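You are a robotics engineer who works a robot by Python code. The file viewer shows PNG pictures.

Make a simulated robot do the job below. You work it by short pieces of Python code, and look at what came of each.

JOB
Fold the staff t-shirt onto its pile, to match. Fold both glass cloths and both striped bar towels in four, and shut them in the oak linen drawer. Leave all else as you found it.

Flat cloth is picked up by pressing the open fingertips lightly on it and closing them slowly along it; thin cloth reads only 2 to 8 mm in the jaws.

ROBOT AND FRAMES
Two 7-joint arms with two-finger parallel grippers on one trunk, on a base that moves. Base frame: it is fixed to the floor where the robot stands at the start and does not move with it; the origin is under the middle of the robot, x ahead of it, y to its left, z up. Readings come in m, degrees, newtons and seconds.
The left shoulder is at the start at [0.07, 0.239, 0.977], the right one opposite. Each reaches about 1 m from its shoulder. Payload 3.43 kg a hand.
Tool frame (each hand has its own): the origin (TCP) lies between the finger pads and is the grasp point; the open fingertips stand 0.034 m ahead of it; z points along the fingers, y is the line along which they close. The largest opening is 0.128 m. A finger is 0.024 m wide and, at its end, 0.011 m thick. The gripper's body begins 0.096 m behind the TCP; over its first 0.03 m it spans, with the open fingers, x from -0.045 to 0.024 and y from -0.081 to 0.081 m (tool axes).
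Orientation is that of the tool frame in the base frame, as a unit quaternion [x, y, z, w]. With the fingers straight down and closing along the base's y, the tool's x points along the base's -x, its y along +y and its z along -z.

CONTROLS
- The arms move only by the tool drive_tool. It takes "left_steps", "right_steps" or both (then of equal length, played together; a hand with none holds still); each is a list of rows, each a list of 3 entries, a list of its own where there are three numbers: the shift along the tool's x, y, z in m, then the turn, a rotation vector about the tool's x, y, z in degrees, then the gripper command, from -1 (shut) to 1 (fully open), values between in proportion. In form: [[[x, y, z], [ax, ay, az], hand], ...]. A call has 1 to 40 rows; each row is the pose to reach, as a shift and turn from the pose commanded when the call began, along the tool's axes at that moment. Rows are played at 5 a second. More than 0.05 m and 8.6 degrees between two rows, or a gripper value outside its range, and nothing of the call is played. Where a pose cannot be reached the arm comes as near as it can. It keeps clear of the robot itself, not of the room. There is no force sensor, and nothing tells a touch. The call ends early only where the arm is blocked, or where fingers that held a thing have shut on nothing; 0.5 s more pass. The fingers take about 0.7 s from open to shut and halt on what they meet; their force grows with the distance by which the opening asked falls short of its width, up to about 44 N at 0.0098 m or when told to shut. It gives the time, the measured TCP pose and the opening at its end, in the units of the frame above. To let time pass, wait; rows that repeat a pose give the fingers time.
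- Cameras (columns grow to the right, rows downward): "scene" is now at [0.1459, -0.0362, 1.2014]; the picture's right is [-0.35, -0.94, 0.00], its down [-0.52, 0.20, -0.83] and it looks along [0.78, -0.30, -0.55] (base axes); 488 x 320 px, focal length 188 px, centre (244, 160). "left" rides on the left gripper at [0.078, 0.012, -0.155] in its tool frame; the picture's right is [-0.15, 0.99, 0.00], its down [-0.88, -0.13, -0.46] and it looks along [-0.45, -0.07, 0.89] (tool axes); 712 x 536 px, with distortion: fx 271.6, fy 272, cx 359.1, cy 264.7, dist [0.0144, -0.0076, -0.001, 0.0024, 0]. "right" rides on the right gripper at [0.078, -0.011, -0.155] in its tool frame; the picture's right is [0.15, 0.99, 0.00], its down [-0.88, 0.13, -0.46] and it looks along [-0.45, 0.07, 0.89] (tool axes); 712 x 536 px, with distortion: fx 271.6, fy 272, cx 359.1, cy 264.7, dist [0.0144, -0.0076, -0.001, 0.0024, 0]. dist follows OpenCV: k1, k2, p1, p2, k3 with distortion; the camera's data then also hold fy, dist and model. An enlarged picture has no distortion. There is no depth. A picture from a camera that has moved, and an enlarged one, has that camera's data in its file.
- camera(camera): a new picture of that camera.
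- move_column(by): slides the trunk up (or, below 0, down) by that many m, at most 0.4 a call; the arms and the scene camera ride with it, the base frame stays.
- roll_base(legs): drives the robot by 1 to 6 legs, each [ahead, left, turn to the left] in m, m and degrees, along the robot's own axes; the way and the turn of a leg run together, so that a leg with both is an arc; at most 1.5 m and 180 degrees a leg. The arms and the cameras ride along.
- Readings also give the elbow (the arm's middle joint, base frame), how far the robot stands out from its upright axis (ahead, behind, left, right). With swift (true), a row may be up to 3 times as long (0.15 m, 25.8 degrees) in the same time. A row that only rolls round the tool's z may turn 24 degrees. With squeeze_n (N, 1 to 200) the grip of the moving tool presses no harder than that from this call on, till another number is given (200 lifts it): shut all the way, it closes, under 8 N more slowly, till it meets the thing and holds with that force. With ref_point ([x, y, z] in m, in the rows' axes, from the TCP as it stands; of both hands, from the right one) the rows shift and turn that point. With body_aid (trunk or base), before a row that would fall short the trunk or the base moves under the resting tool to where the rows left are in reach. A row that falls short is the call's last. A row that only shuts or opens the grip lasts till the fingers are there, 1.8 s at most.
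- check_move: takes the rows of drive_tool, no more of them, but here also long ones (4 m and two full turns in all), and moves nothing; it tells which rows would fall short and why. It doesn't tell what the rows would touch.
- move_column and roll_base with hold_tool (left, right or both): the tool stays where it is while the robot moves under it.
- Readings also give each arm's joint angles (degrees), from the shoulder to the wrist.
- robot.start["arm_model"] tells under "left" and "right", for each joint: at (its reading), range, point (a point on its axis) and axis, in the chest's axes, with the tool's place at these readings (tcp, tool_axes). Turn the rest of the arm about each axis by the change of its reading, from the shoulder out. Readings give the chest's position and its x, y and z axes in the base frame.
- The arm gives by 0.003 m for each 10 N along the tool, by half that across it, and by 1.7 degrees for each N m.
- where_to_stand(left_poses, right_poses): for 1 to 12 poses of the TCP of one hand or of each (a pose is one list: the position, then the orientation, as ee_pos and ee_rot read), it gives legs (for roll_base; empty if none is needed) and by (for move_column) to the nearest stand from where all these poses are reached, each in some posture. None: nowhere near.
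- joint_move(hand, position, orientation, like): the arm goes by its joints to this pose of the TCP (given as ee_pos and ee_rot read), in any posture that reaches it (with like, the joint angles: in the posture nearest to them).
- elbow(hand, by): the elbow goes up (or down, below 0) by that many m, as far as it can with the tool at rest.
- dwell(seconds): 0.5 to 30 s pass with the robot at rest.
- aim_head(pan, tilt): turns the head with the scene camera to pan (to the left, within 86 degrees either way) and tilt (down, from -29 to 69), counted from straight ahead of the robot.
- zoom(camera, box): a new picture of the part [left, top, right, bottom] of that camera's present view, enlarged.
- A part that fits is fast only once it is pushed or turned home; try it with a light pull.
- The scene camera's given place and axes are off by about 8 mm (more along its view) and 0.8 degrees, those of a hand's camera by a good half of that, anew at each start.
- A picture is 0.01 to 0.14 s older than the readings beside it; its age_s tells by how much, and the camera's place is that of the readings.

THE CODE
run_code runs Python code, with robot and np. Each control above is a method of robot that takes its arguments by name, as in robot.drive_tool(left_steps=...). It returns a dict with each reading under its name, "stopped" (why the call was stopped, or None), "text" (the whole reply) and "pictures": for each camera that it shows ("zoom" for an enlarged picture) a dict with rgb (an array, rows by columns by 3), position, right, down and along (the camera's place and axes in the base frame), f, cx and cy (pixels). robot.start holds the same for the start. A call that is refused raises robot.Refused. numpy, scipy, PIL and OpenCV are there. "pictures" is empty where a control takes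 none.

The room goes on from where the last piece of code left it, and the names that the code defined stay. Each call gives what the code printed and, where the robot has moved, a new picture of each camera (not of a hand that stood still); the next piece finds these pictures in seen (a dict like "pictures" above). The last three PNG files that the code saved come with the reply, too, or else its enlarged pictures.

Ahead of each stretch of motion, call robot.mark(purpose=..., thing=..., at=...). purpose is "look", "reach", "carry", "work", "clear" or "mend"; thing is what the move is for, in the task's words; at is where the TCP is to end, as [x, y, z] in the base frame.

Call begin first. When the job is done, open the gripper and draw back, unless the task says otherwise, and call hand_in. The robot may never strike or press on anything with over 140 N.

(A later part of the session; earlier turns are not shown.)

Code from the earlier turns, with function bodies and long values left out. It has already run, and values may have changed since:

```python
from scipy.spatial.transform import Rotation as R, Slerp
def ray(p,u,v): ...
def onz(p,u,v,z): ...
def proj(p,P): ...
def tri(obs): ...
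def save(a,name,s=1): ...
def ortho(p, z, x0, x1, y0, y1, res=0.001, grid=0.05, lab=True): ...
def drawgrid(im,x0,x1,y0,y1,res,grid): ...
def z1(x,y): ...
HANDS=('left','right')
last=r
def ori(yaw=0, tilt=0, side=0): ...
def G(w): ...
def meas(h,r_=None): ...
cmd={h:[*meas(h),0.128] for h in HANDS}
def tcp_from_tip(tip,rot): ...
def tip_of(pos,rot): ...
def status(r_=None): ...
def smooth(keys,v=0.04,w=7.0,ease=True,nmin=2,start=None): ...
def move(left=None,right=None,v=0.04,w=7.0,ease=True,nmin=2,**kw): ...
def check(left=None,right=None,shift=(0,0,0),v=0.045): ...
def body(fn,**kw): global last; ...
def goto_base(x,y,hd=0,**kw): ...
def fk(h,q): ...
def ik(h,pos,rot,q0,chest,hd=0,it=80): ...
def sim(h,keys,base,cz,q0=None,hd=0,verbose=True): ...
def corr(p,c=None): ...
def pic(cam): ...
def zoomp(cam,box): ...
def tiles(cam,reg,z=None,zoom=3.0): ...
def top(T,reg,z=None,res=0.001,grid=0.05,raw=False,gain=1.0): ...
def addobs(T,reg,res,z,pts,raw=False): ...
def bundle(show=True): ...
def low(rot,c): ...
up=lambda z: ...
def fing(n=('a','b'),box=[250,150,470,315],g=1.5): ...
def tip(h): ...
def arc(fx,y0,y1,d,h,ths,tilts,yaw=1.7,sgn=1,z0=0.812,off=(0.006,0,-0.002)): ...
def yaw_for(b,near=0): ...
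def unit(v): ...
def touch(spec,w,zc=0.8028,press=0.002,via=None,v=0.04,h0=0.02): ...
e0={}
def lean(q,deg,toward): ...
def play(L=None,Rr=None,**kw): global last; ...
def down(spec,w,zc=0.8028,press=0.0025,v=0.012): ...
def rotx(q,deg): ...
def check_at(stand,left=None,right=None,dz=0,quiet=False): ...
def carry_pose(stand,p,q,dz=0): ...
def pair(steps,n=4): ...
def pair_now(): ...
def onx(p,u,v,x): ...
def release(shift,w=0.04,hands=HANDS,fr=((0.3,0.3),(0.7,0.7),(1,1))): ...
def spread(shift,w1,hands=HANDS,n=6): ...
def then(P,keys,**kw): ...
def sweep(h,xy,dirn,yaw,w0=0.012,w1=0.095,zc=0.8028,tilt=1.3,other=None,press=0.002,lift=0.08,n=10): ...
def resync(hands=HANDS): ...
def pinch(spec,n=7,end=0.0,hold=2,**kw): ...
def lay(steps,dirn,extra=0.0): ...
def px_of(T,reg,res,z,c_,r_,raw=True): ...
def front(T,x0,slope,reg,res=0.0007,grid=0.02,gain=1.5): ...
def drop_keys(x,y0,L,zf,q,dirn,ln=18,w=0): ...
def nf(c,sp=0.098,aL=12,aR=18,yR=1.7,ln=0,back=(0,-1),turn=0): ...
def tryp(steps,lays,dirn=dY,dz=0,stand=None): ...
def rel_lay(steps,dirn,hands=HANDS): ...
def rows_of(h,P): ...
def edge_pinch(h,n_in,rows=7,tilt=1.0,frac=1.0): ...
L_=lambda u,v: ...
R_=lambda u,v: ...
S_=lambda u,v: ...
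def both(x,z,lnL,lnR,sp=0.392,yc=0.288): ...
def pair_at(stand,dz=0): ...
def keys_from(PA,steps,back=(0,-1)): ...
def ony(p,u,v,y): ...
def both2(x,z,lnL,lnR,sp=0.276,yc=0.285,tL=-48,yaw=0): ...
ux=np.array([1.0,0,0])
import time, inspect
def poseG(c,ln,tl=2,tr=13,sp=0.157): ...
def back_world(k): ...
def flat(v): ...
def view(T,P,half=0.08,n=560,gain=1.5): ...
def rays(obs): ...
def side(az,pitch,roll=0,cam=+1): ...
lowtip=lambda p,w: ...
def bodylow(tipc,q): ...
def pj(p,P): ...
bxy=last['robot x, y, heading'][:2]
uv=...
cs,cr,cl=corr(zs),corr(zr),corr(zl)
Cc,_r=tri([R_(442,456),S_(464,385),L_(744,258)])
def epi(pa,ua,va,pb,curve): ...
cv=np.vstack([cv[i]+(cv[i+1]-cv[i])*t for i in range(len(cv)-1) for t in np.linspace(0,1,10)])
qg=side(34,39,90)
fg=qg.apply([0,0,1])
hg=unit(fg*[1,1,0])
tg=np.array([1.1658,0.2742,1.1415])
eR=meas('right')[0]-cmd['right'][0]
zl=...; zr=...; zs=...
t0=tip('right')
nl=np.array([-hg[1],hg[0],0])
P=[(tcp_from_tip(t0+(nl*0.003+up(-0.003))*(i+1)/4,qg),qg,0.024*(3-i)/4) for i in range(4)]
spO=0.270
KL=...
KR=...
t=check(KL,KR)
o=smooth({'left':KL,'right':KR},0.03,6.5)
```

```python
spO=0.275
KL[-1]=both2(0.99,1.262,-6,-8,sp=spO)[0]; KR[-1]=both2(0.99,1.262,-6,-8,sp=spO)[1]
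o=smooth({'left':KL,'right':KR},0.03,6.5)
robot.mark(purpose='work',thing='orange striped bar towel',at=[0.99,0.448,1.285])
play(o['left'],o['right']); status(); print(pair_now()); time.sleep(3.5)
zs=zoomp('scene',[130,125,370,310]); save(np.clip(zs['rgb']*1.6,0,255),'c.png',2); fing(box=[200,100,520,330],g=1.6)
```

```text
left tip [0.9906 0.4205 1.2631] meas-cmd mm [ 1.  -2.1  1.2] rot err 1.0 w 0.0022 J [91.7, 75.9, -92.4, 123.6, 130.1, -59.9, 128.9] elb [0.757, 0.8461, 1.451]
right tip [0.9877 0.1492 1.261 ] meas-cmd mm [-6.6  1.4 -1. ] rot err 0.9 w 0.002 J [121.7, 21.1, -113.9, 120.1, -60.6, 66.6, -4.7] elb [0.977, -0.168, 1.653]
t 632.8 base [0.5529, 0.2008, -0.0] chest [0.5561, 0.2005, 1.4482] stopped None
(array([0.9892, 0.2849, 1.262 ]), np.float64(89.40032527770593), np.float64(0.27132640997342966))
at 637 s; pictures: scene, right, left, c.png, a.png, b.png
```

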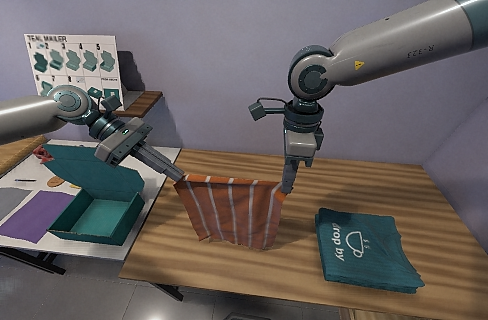

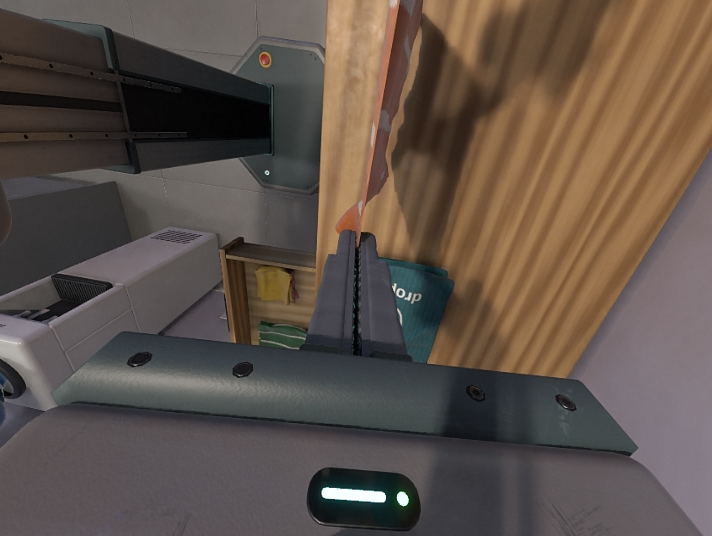

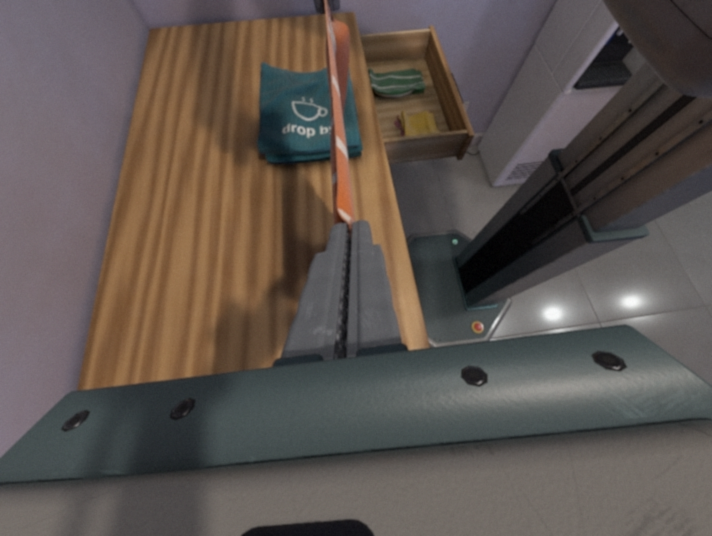

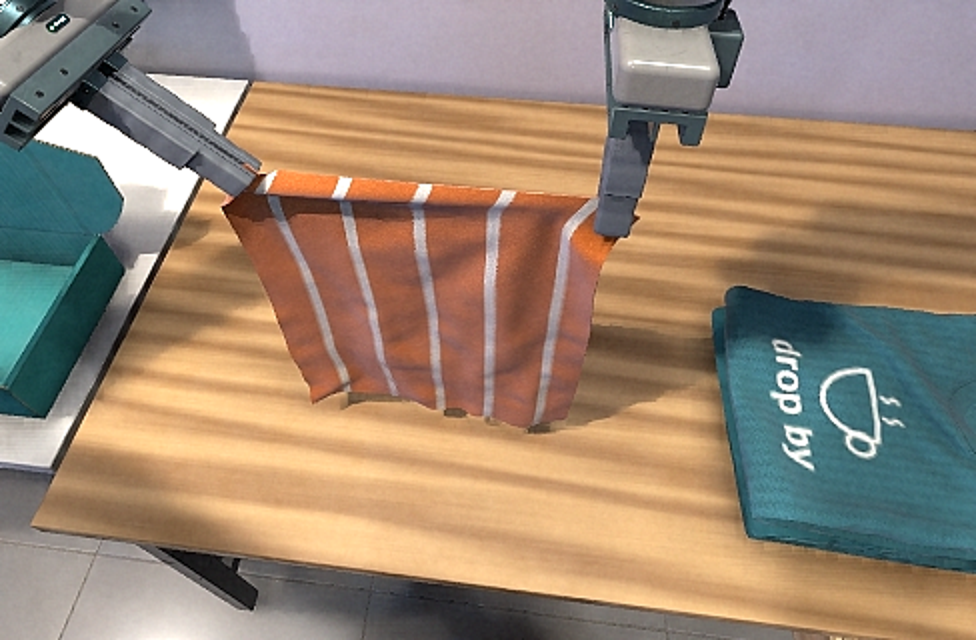

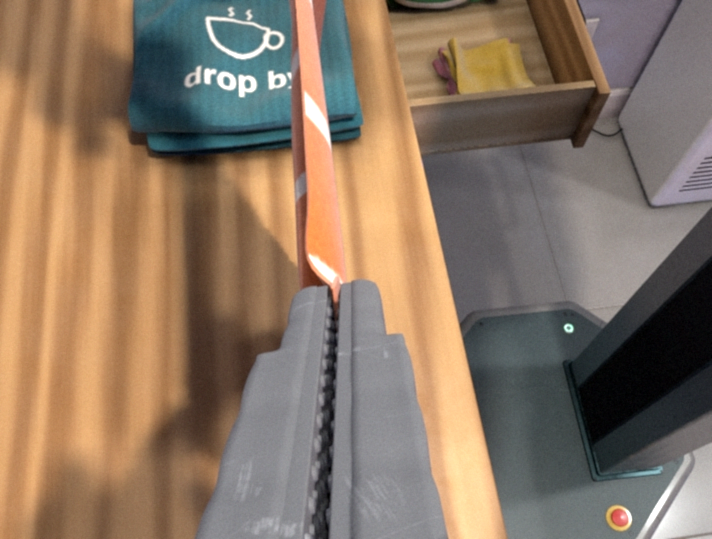

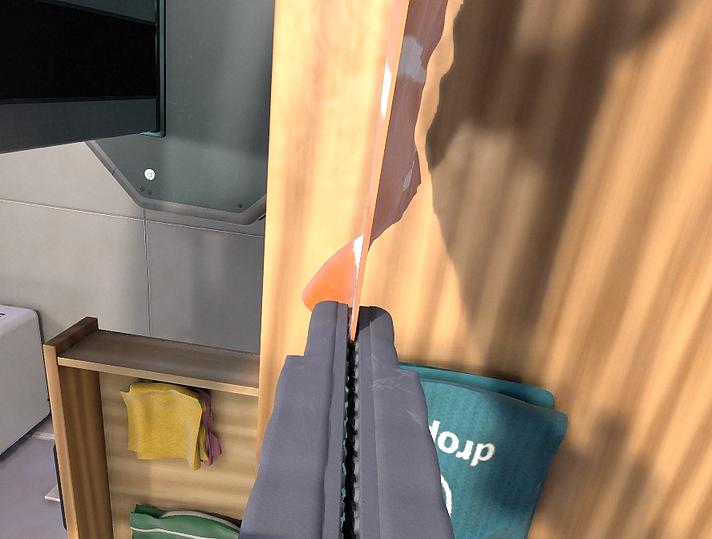

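```python
cs=corr(zs)
def onx(p,u,v,x):
    a=onz(p,u,v,0.8); c=np.array(p['position']); return c+(a-c)*(x-c[0])/(a[0]-c[0])
for u,v in [(313,404),(350,392),(398,397),(443,409),(490,417),(535,428),(566,420)]:
    print([np.round(onx(cs,u/2,v/2,x),3) for x in (0.98,0.99,1.0)])
zr=zoomp('right',[340,0,460,240]); cr=corr(zr); save(np.clip(zr['rgb']*1.7,0,255),'b.png',1.4); print(zr['rgb'].shape)
z2=zoomp('scene',[190,225,290,262]); save(np.clip(z2['rgb']*1.7,0,255),'a.png',2)
```

```text
[array([0.98 , 0.446, 0.846]), array([0.99 , 0.454, 0.818]), array([1.   , 0.463, 0.789])]
[array([0.98 , 0.392, 0.9  ]), array([0.99 , 0.399, 0.873]), array([1.   , 0.405, 0.847])]
[array([0.98 , 0.336, 0.905]), array([0.99 , 0.34 , 0.879]), array([1.   , 0.345, 0.852])]
[array([0.98 , 0.285, 0.888]), array([0.99 , 0.287, 0.861]), array([1.   , 0.29 , 0.834])]
[array([0.98 , 0.231, 0.884]), array([0.99 , 0.231, 0.857]), array([1.   , 0.232, 0.83 ])]
[array([0.98 , 0.179, 0.87 ]), array([0.99 , 0.178, 0.842]), array([1.   , 0.176, 0.815])]
[array([0.98 , 0.147, 0.907]), array([0.99 , 0.145, 0.88 ]), array([1.   , 0.143, 0.854])]
(539, 712, 3)
at 637 s; pictures: b.png, a.png
```

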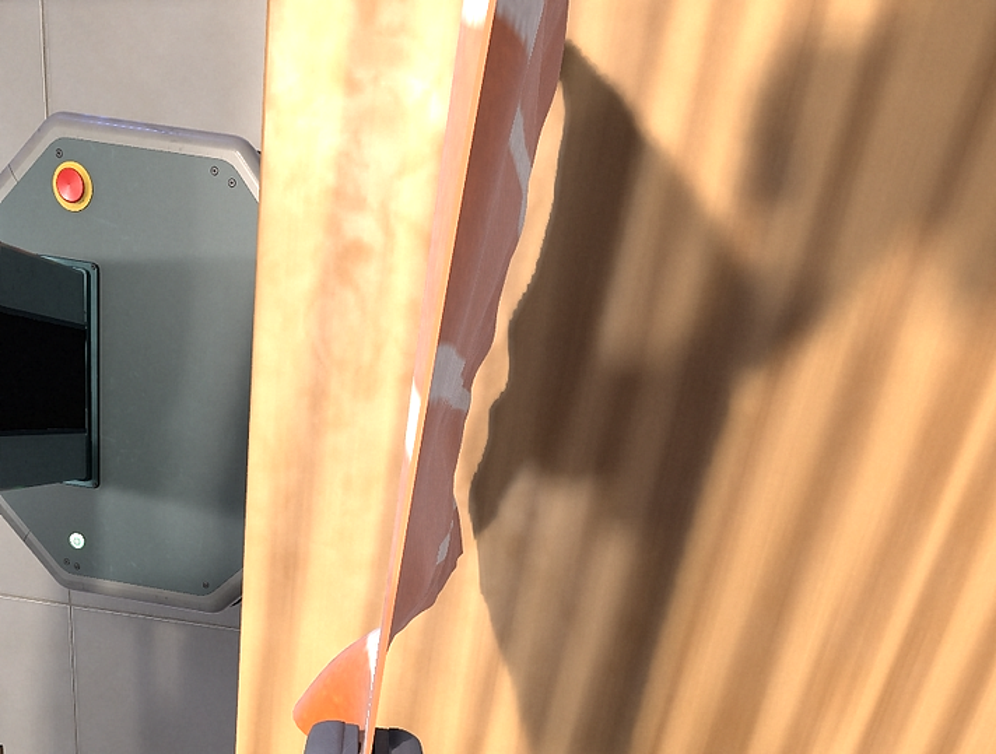

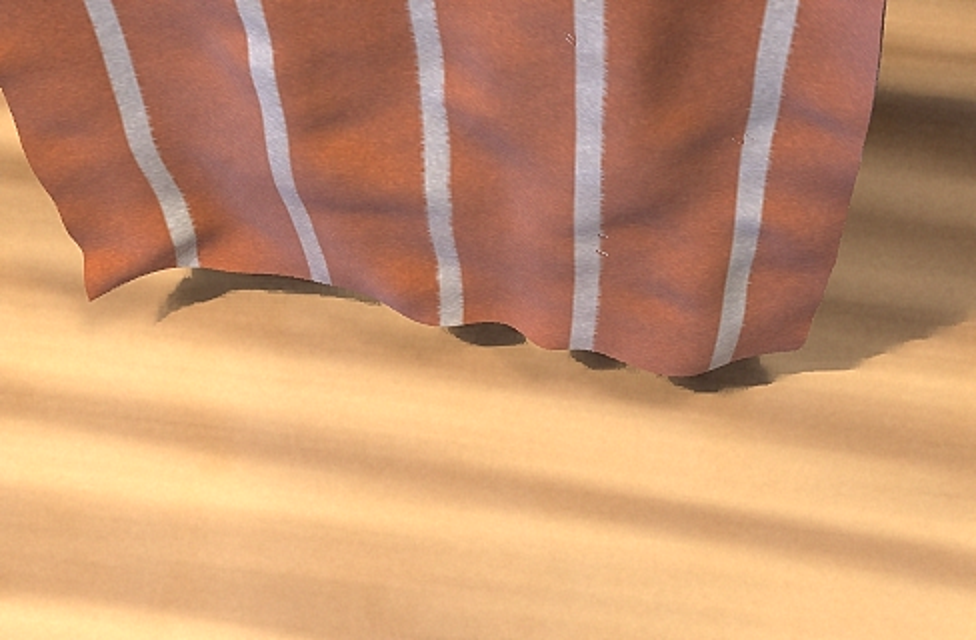

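```python
cs=corr(z2)
print(tri([S_(720,367),R_(441,562)]),tri([S_(805,349),R_(461,552)]),tri([S_(805,349),R_(437,598)]),tri([S_(452,325),R_(468,392)]),tri([S_(582,350),R_(468,392)]),tri([S_(665,376),R_(437,598)]))
# shadow of the left corner and light direction from the left corner
print(onz(cs,160/2,322/2,0.8006),[np.round(onz(cs,91/2,301/2,z_),3) for z_ in (0.82,0.83,0.84,0.85)])
print(onz(cr,567/1.4,42/1.4,0.8006),onz(cr,476/1.4,535/1.4,0.8006))
print(onz(cs,700/2,392/2,0.8006),onz(cs,190/2,272/2,0.8006))
```

```text
(array([0.9814, 0.1618, 0.8866]), [22.300858008858505, 21.375214872545474]) (array([0.9973, 0.146 , 0.8589]), [3.2087323088632975, 3.024306845240755]) (array([0.985 , 0.1362, 0.902 ]), [14.311661851512962, 13.415151314378909]) (array([0.9804, 0.2635, 0.8908]), [29.365934810306438, 33.46078475254258]) (array([0.9842, 0.2379, 0.8606]), [3.8187898806458964, 4.17314845950544]) (array([0.9726, 0.1661, 0.929 ]), [51.24256671828988, 49.44856938820172])
[0.9922 0.4262 0.8006] [array([0.99 , 0.454, 0.82 ]), array([0.987, 0.451, 0.83 ]), array([0.983, 0.448, 0.84 ]), array([0.98 , 0.445, 0.85 ])]
[1.0047 0.4253 0.8006] [1.0048 0.1537 0.8006]
[0.9952 0.1832 0.8006] [1.0158 0.4188 0.8006]
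at 637 s; pictures: none, as the robot has not moved
```

```python
sp_=0.277
ks=[both2(0.965,1.230,-8,-10,sp=sp_),both2(0.995,1.190,-10,-12,sp=sp_),both2(1.05,1.150,-10,-12,sp=sp_),both2(1.215,0.995,-2,-2,sp=sp_)]
ks2=[both2(1.10,0.90,14,18,sp=sp_,tL=-45),both2(1.0,0.826,24,32,sp=sp_,tL=-42)]
t=check([k[0] for k in ks+ks2],[k[1] for k in ks+ks2])
if 'every row' in t:
    robot.mark(purpose='work',thing='orange striped bar towel',at=[1.215,0.45,1.02])
    move(left=[k[0] for k in ks],right=[k[1] for k in ks],v=0.022,w=6)
    status(); print(pair_now())
    regG=(0.90,1.30,0.04,0.54)
    T=tiles('scene',regG,z=0.802,zoom=4); save(top(T,regG,z=0.802,res=0.0006,grid=0.02,gain=1.5),'a.png')
```

```text
every row is in reach
left tip [1.2095 0.4232 0.9924] meas-cmd mm [-4.8 -0.3 -2.6] rot err 1.3 w 0.0022 J [67.9, 44.5, -94.8, 66.1, 137.6, -58.8, 87.5] elb [0.925, 0.715, 1.322]
right tip [1.2144 0.1519 0.9978] meas-cmd mm [-4.8  5.   2.8] rot err 0.8 w 0.002 J [91.8, 10.2, -124.0, 74.9, -76.2, 58.2, -30.2] elb [1.047, -0.09, 1.443]
t 641.3 base [0.5529, 0.2008, -0.0] chest [0.5577, 0.2008, 1.4473] stopped None
(array([1.212 , 0.2876, 0.9951]), np.float64(91.02800860681533), np.float64(0.27140905296329215))
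at 641 s; pictures: scene, right, left, a.png
```

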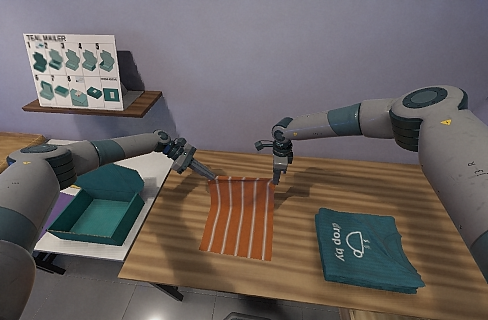

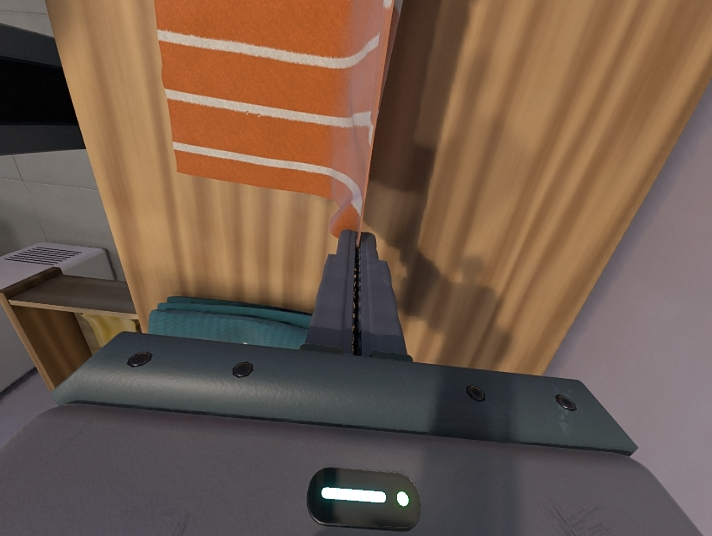

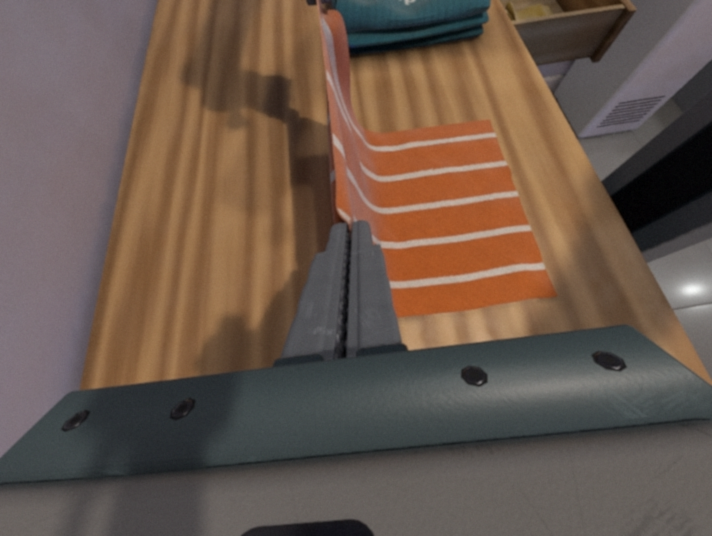

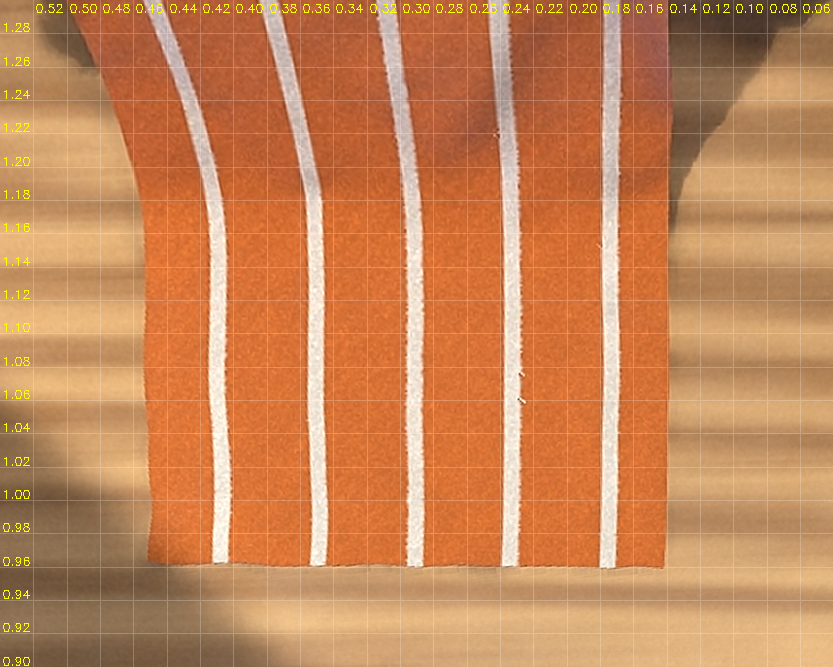

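```python
cl=corr(pic('left')); cr=corr(pic('right'))
print('left cam: BL',onz(cl,556,296,0.802),'BR',onz(cl,491,120,0.802),' right cam: BR',onz(cr,177,171,0.802))
eL=(meas('left')[0]-cmd['left'][0])*[1,1,0]; eR=(meas('right')[0]-cmd['right'][0])*[1,1,0]; print(eL,eR)
fL=np.array([0.985,0.4245,0])-eL*0.5; fR=np.array([0.989,0.1515,0])-eR*0.6
KL=[(fL+0.16*ux+up(0.945),lean(ori(90,-48),8,ux),0),(fL+0.075*ux+up(0.88),lean(ori(90,-46),22,ux),0),(fL+up(0.829),lean(ori(90,-44),30,ux),0)]
KR=[(fR+0.16*ux+up(0.945),lean(ori(-90),10,ux),0),(fR+0.075*ux+up(0.88),lean(ori(-90),26,ux),0),(fR+up(0.824),lean(ori(-90),36,ux),0)]
t=check(KL,KR)
if 'every row' in t:
    robot.mark(purpose='work',thing='orange striped bar towel',at=[0.97,0.448,0.85])
    move(left=KL,right=KR,v=0.02,w=6)
    status(); print(pair_now())
    T=tiles('scene',regG,z=0.803,zoom=4); save(top(T,regG,z=0.803,res=0.0006,grid=0.02,gain=1.5),'c.png'); fing(box=[200,60,520,300])
```

```text
left cam: BL [0.9611 0.4497 0.802 ] BR [0.9569 0.1428 0.802 ]  right cam: BR [0.9577 0.1435 0.802 ]
[-0.0048 -0.0003 -0.    ] [-0.0048  0.005   0.    ]
every row is in reach
left tip [0.9793 0.428  0.8314] meas-cmd mm [-7.3  3.3  2.9] rot err 1.7 w 0.0022 J [23.4, 61.3, -79.6, 100.3, 126.8, -8.3, 51.4] elb [0.72, 0.798, 1.236]
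right tip [0.9907 0.1553 0.8243] meas-cmd mm [-1.5  6.7  0.1] rot err 0.8 w 0.002 J [68.1, 0.5, -146.6, 110.7, -163.9, 83.6, 59.1] elb [1.008, -0.028, 1.263]
t 645.4 base [0.5529, 0.2008, -0.0] chest [0.5553, 0.2008, 1.4475] stopped None
(array([0.985 , 0.2917, 0.8279]), np.float64(92.38423812479117), np.float64(0.273043430865661))
at 645 s; pictures: scene, right, left, c.png, a.png, b.png
```

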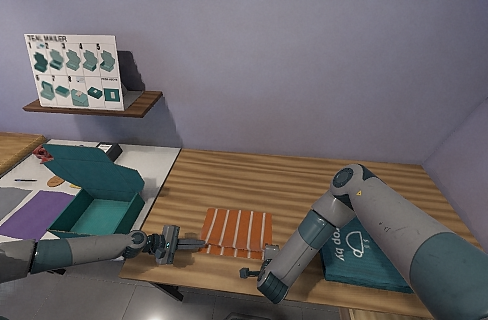

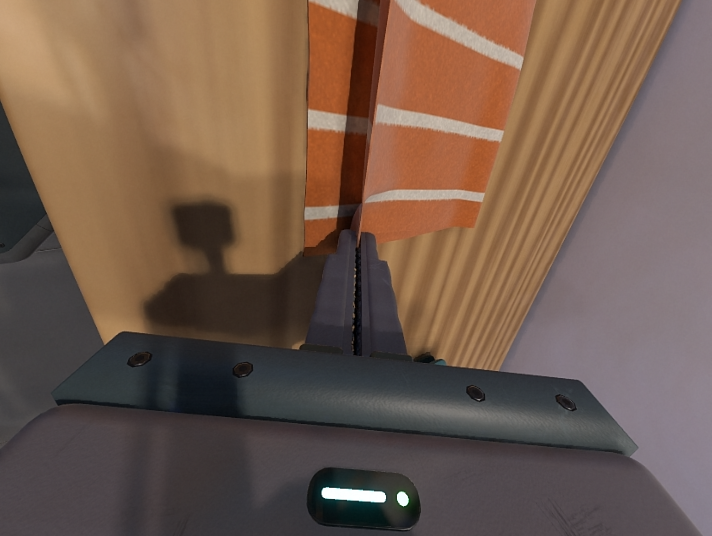

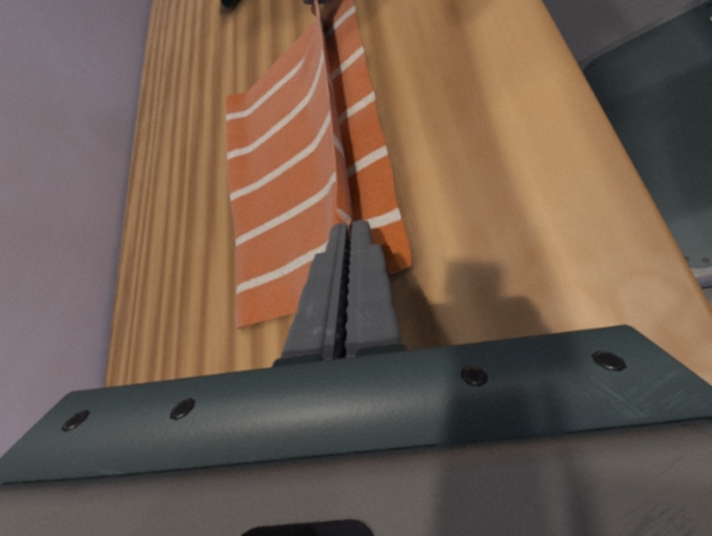

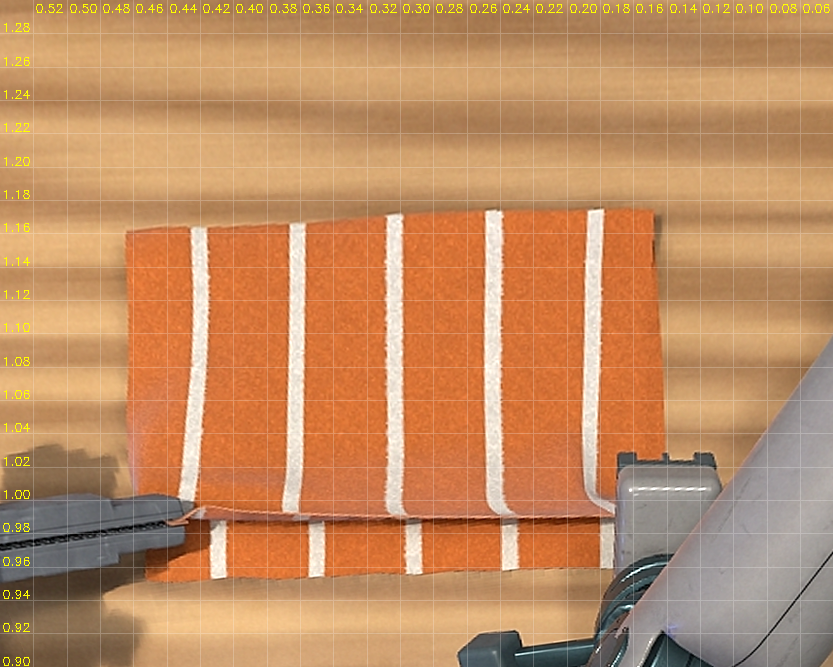

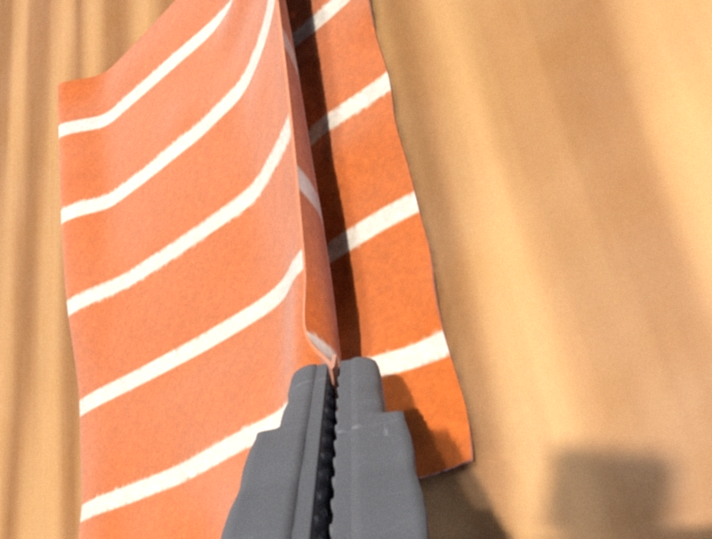

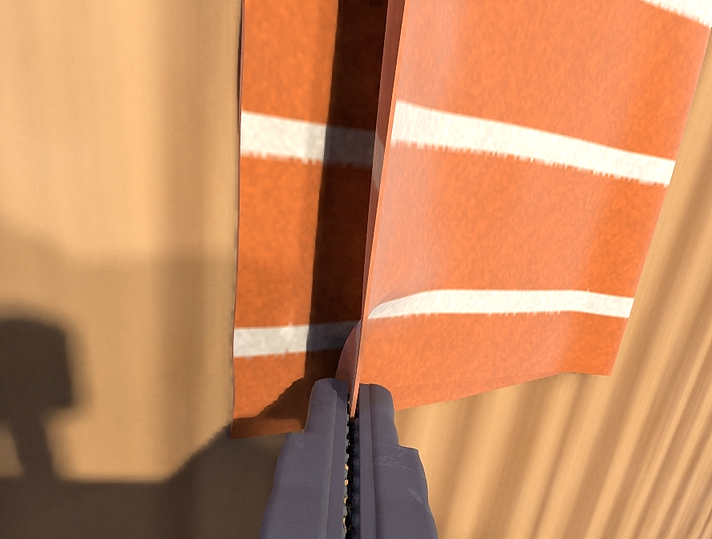

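```python
Kr=rel_lay([(0.0,-0.001,0,0),(0.001,-0.002,0,0),(0.003,-0.002,-1,0.008),(0.010,-0.003,-3,0.018),(0.021,-0.004,-6,0.022),(0.033,-0.003,-9,0.024),(0.042,0.003,-12,0.024)],-ux)
for h in HANDS:
    Kr[h]=[(p+np.array([0,-0.0035 if i==0 else -0.007,0]),q,w) for i,(p,q,w) in enumerate(Kr[h])]
Ku={'left':[(Kr['left'][-1][0]+[0.02,0.02,0.075],lean(ori(80,-30),8,ux),0.04)],'right':[(Kr['right'][-1][0]+[0.02,-0.0,0.08],lean(ori(-80),14,ux),0.04)]}
t=check(Kr['left']+Ku['left'],Kr['right']+Ku['right'])
if 'every row' in t:
    robot.mark(purpose='clear',thing='orange striped bar towel',at=[0.96,0.45,0.94])
    P={h:[(tcp_from_tip(p,q),q,w) for p,q,w in Kr[h]] for h in HANDS}
    P=then(P,Ku,v=0.03)
    play(P['left'],P['right']); status()
    T=tiles('scene',regG,z=0.803,zoom=4); save(top(T,regG,z=0.803,res=0.0006,grid=0.02,gain=1.5),'c.png')
```

```text
every row is in reach
ENDED EARLY None ['time: 649.2', 'left hand out of reach, approached as far as the arm can: row 10 (row 10: joint 3, 5 at its end (1 is at the shoulder); short by 0.007 m and 2.0 degrees)', "left joints allow a turn about the tool's z of: [220.0, -120.0]", "right joints allow a turn about the tool's z of: [180.0, -220.0]"]
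left tip [0.9513 0.433  0.8767] meas-cmd mm [0. 0. 2.] rot err 0.0 w 0.034 J [80.9, 53.8, -146.9, 112.4, 161.5, 2.8, 47.3] elb [0.881, 0.773, 1.378]
right tip [0.9607 0.1453 0.8782] meas-cmd mm [0. 0. 2.] rot err 0.0 w 0.0344 J [71.3, 14.5, -129.3, 121.2, -148.1, 76.2, 31.8] elb [1.013, -0.124, 1.292]
t 649.2 base [0.5529, 0.2008, -0.0] chest [0.556, 0.2006, 1.4467] stopped None
at 649 s; pictures: scene, right, left, c.png
```

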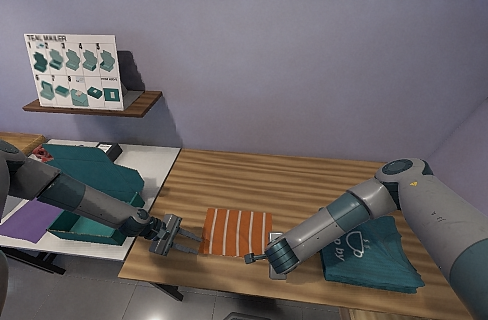

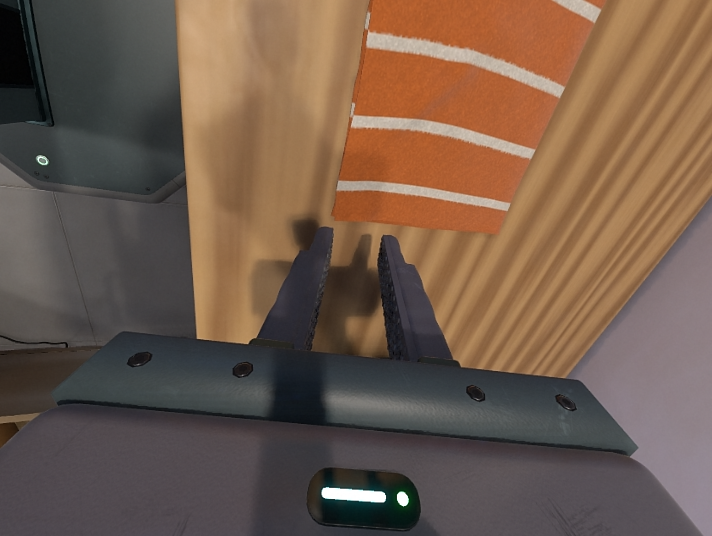

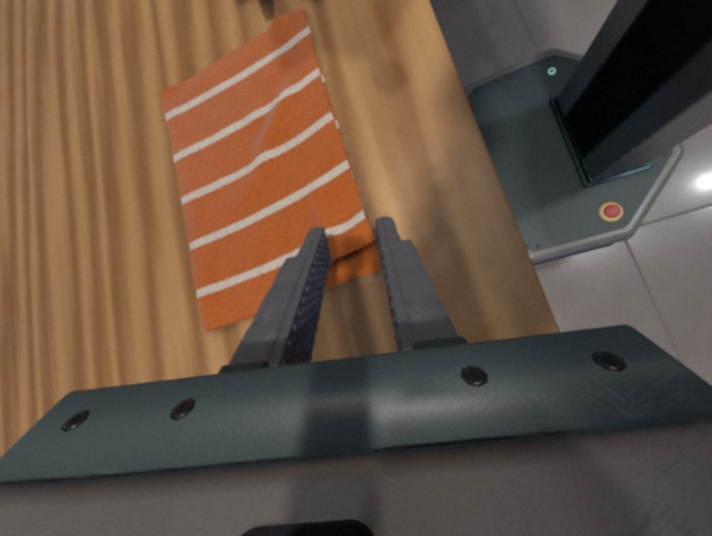

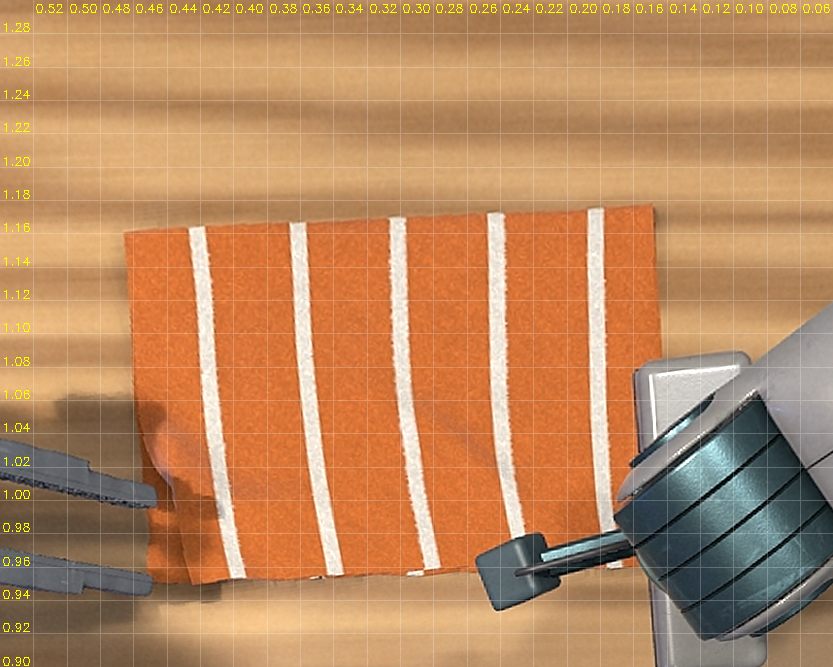

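```python
Rz3=R.from_euler('z',3,degrees=True); u3=Rz3.apply(ux); v3=Rz3.apply([0,1.0,0])
qN=Rz3*lean(ori(0),43,ux); qF=Rz3*lean(ori(0),4,-ux)
cN=np.array([0.9635,0.2875]); cF=np.array([1.133,0.2995])
pN=low(qN,[cN[0],cN[1],0.803]); pF=low(qF,[cF[0],cF[1],0.803]); print(pN,pF)
fl=cmd['left'][1].apply([0,0,1]); print('left f',fl,cmd['left'][1].apply([1,0,0]))
for k1 in [((1.0,0.44,0.915),lean(ori(76,-30),4,ux),0.05),((1.02,0.43,0.90),lean(ori(72,-32),8,ux),0.05)]:
    KL=[k1,((1.09,0.39,0.91),ori(42,-13),0.08),(pF+up(0.04),qF,0.105),(pF,qF,0.105)]
    KR=[((0.965,0.18,0.90),lean(ori(-66),20,ux),0.05),((0.96,0.235,0.895),lean(ori(-38),30,ux),0.08),(pN+up(0.04),qN,0.105),(pN,qN,0.105)]
    t=check(KL,KR)
o=smooth({'left':KL,'right':KR},0.035,7)
for h in HANDS: s_=sim(h,[(tip_of(p,q),q) for p,q,w in o[h]][::2],bxy,1.447)
```

```text
[0.9712 0.2879 0.8102] [1.1239 0.299  0.8036]
left f [ 0.0947 -0.5847 -0.8057] [-0.2072 -0.8032  0.5586]
left hand would fall short: row 1, 2 (row 1: joint 3, 5 at its end (1 is at the shoulder); short by 0.067 m and 12.0 degrees; another posture of the arm reaches the last pose; with body_aid the robot looks for a place from which the rows are in reach)
left hand would fall short: row 1 (row 1: joint 3, 5 at its end (1 is at the shoulder); short by 0.07 m and 11.0 degrees; another posture of the arm reaches the last pose; with body_aid the robot looks for a place from which the rows are in reach)
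left [0.961 0.433 0.879] err 0.046 [  83.   52. -145.  111.  134.    1.   76.] elb [0.9  0.76 1.39]
left [1.009 0.431 0.897] err 0.000 [  87.   48. -145.  105.  121.  -13.   90.] elb [0.92 0.74 1.4 ]
left [1.045 0.424 0.905] err 0.000 [  88.   42. -141.  100.  115.  -24.   93.] elb [0.96 0.71 1.41]
left [1.074 0.407 0.909] err 0.000 [  89.   36. -137.   96.  108.  -35.   94.] elb [0.99 0.67 1.42]
left [1.093 0.386 0.91 ] err 0.000 [  87.   30. -133.   92.  102.  -44.   93.] elb [1.01 0.63 1.41]
left [1.108 0.352 0.899] err 0.000 [  84.   25. -129.   89.   98.  -48.   86.] elb [1.02 0.6  1.39]
left [1.119 0.316 0.876] err 0.000 [  80.   20. -126.   84.   92.  -51.   79.] elb [1.03 0.56 1.36]
left [1.124 0.299 0.844] err 0.000 [  76.   17. -124.   80.   86.  -52.   71.] elb [1.03 0.53 1.33]
left [1.124 0.299 0.804] err 0.000 [  70.   16. -121.   74.   84.  -52.   68.] elb [1.02 0.52 1.29]
right [0.962 0.15  0.88 ] err 0.000 [  70.   14. -128.  121. -148.   77.   28.] elb [ 1.01 -0.12  1.29]
right [0.965 0.174 0.899] err 0.000 [  72.   10. -127.  121. -145.   80.   18.] elb [ 1.02 -0.09  1.3 ]
right [0.964 0.197 0.9  ] err 0.000 [  71.    6. -128.  119. -146.   83.   10.] elb [ 1.03 -0.06  1.29]
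right [0.961 0.219 0.897] err 0.000 [  70.    1. -129.  118. -148.   87.    3.] elb [ 1.02 -0.02  1.28]
right [0.96  0.239 0.894] err 0.000 [  69.   -3. -131.  115. -150.   90.   -5.] elb [1.02 0.01 1.28]
right [0.963 0.26  0.887] err 0.000 [  68.   -8. -133.  111. -152.   92.  -16.] elb [1.01 0.04 1.27]
right [0.969 0.28  0.873] err 0.000 [  65.  -11. -136.  107. -155.   93.  -27.] elb [0.99 0.06 1.25]
right [0.971 0.288 0.85 ] err 0.000 [  62.  -13. -140.  102. -160.   93.  -37.] elb [0.98 0.07 1.24]
right [0.971 0.288 0.81 ] err 0.000 [  58.  -13. -142.   95. -162.   89.  -38.] elb [0.96 0.07 1.21]
at 649 s; pictures: scene
```

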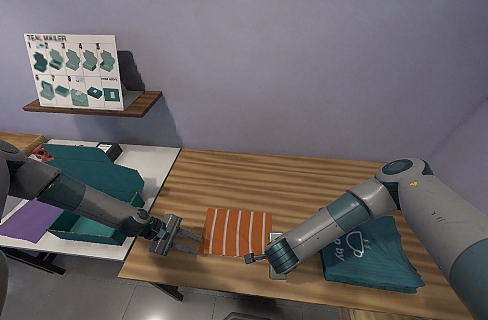

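```python
qa=np.array(last['left_joint angles']); chest=np.array(last['chest position'])
qb=np.array([88,36,-135,96,112,-36,92.]); 
def fkw(h,q):
    p,Rm,_,_=fk(h,q); return p+chest,R.from_matrix(Rm)
p0,r0=fkw('left',qa); dp=cmd['left'][0]-p0; dr=cmd['left'][1]*r0.inv(); print(dp,np.degrees(dr.magnitude()))
KL=[]
for u in (0.2,0.4,0.6,0.8,1.0):
    q=qa+(qb-qa)*u; p,r=fkw('left',q); r=R.from_rotvec(dr.as_rotvec()*(1-u))*r; p=p+dp*(1-u)
    KL.append((tip_of(p,r),r,0.034+0.046*u)); print(np.round(tip_of(p,r),3),np.round(r.apply([0,0,1]),2))
KL+=[(pF+up(0.035),qF,0.105)]
a_=(tip('right'),cmd['right'][1]); b_=(np.array([0.96,0.235,0.897]),lean(ori(-38),30,ux)); sl=Slerp([0,1],R.concatenate([a_[1],b_[1]]))
KR=[(a_[0]+(b_[0]-a_[0])*u,sl(u),0.034+0.046*u) for u in (0.2,0.4,0.6,0.8,1.0)]+[(pN+up(0.035),qN,0.105)]
o=smooth({'left':KL,'right':KR},0.03,6.5); print(len(o['left']))
print(robot.check_move(left_steps=rows_of('left',o['left']),right_steps=rows_of('right',o['right']))['text'])
```

```text
[-0.0004 -0.0017 -0.0056] 0.4889527087237737
[0.972 0.405 0.89 ] [ 0.02 -0.63 -0.78]
[0.989 0.387 0.901] [-0.06 -0.62 -0.78]
[1.007 0.381 0.908] [-0.14 -0.56 -0.82]
[1.031 0.384 0.912] [-0.18 -0.45 -0.87]
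[1.065 0.394 0.918] [-0.18 -0.31 -0.93]
18
every row is in reach
at 649 s; pictures: scene
```

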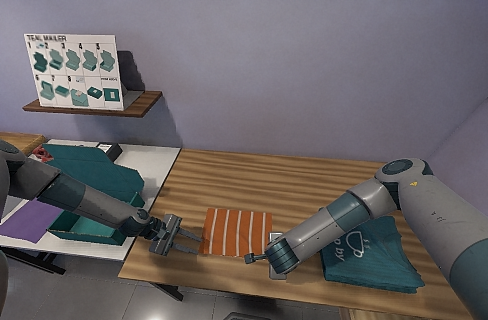

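```python
robot.mark(purpose='reach',thing='orange striped bar towel',at=[float(x) for x in tcp_from_tip(pF,qF)])
play(o['left'],o['right']); status()
regN=(0.93,1.02,0.20,0.38)
TR=tiles('right',regN,z=0.803,zoom=4); save(top(TR,regN,z=0.803,res=0.0002,grid=0.01,gain=1.6),'a.png')
regF=(0.93,1.20,0.12,0.48)
TL=tiles('left',regF,z=0.803,zoom=3); save(top(TL,regF,z=0.803,res=0.0004,grid=0.02,gain=1.6),'b.png')
```

```text
left tip [1.1243 0.2991 0.8406] meas-cmd mm [0.3 0.2 1.9] rot err 0.2 w 0.104 J [76.3, 16.3, -124.5, 80.0, 85.6, -51.6, 71.3] elb [1.024, 0.532, 1.331]
right tip [0.9717 0.2881 0.8463] meas-cmd mm [0.4 0.2 1.1] rot err 0.3 w 0.1054 J [62.6, -12.9, -140.1, 101.7, -159.7, 93.0, -37.1] elb [0.976, 0.075, 1.235]
t 653.4 base [0.5529, 0.2008, -0.0] chest [0.5567, 0.2004, 1.4471] stopped None
at 653 s; pictures: scene, right, left, a.png, b.png
```

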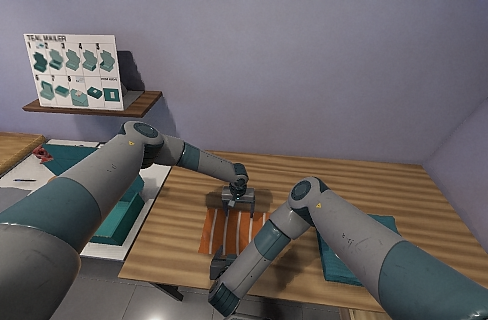

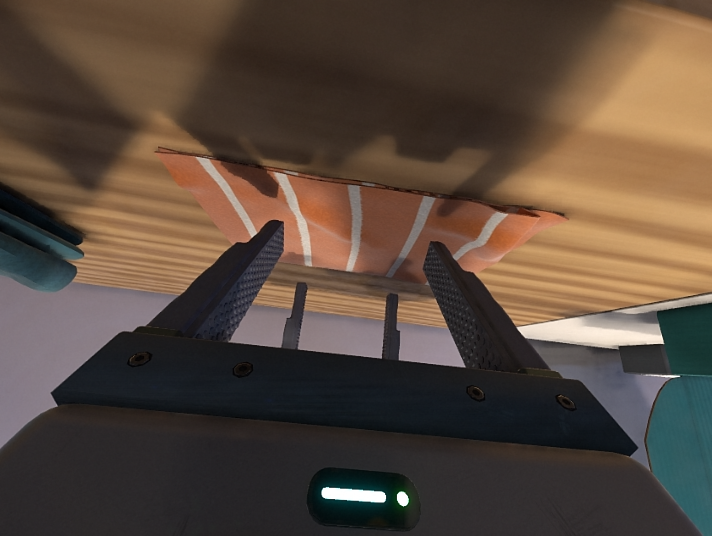

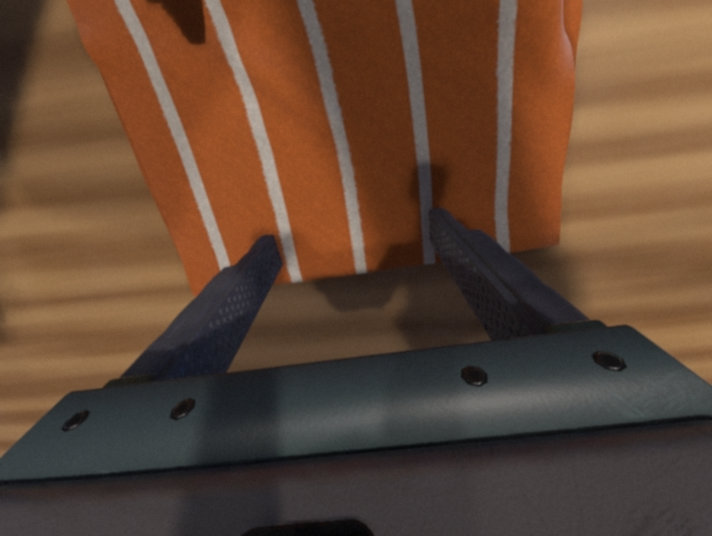

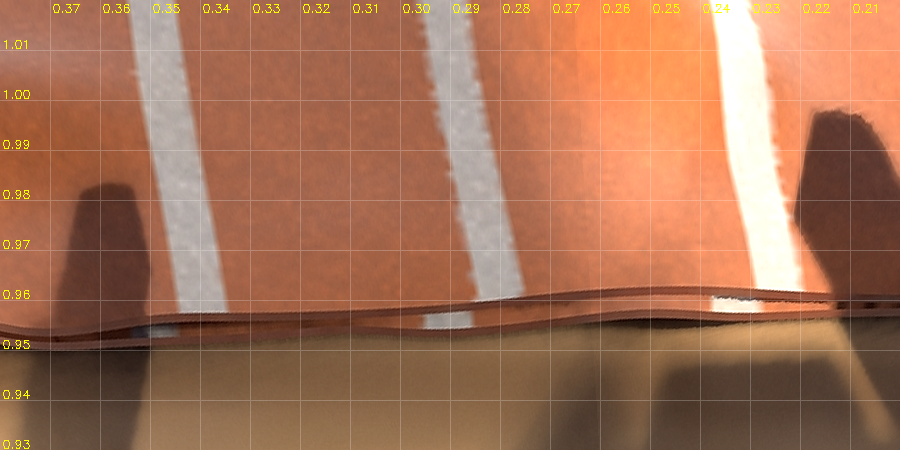

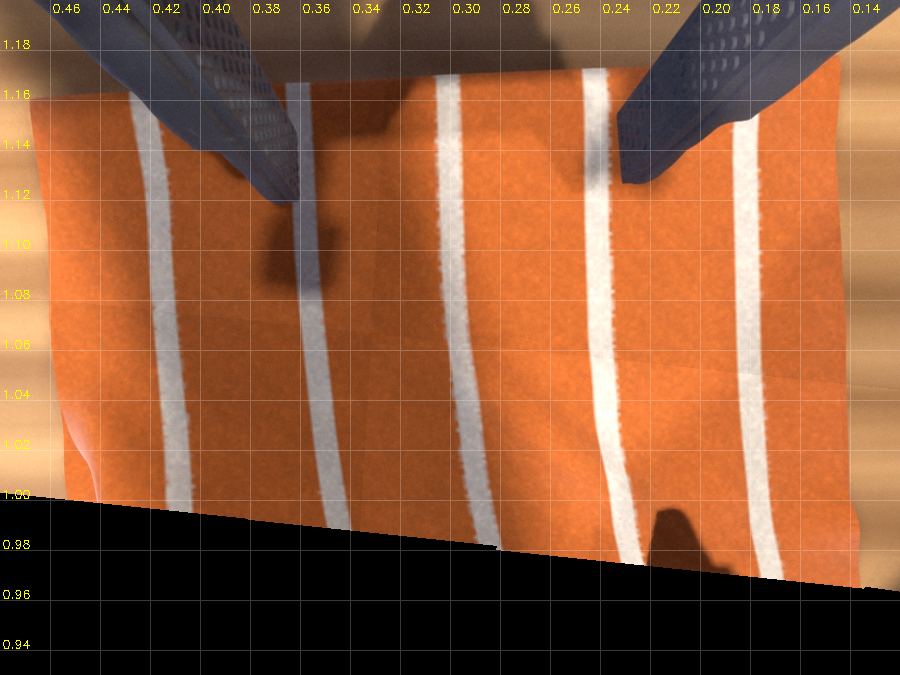

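```python
eL=meas('left')[0]-cmd['left'][0]; eR=meas('right')[0]-cmd['right'][0]
down({'left':(np.array([1.134,0.3005])-eL[:2],qF),'right':(np.array([0.9655,0.286])-eR[:2],qN)},0.105,zc=0.8030,press=0.0026)
fing(n=(None,'b'),box=[220,150,500,300],g=1.7)
gL=(meas('left')[0]-cmd['left'][0]-e0['left'])[2]; gR=(meas('right')[0]-cmd['right'][0]-e0['right'])[2]
if min(gL,gR)>0.0012:
    robot.mark(purpose='work',thing='orange striped bar towel',at=[1.05,0.28,0.84])
    sh=-0.0125*v3
    pinch({'left':sh,'right':sh},n=12,hold=1)
    status(); fing(n=('c','d'),box=[250,130,470,330],g=1.7)
```

```text
left give mm 1.9 tip [1.125 0.3   0.803] w 0.1042
right give mm 2.9 tip [0.9738 0.2856 0.8107] w 0.1054
left tip [1.125  0.2882 0.8034] meas-cmd mm [-0.3  0.7  2.7] rot err 0.2 w 0.0064 J [71.9, 13.4, -123.9, 73.2, 85.5, -50.8, 68.8] elb [1.018, 0.51, 1.299]
right tip [0.9741 0.2752 0.8108] meas-cmd mm [0.4 1.4 2.5] rot err 0.7 w 0.0052 J [58.3, -10.4, -141.0, 97.1, -164.7, 90.5, -38.9] elb [0.963, 0.056, 1.206]
t 657.8 base [0.5529, 0.2008, -0.0] chest [0.5561, 0.2002, 1.4469] stopped None
at 658 s; pictures: scene, right, left, b.png, c.png, d.png
```

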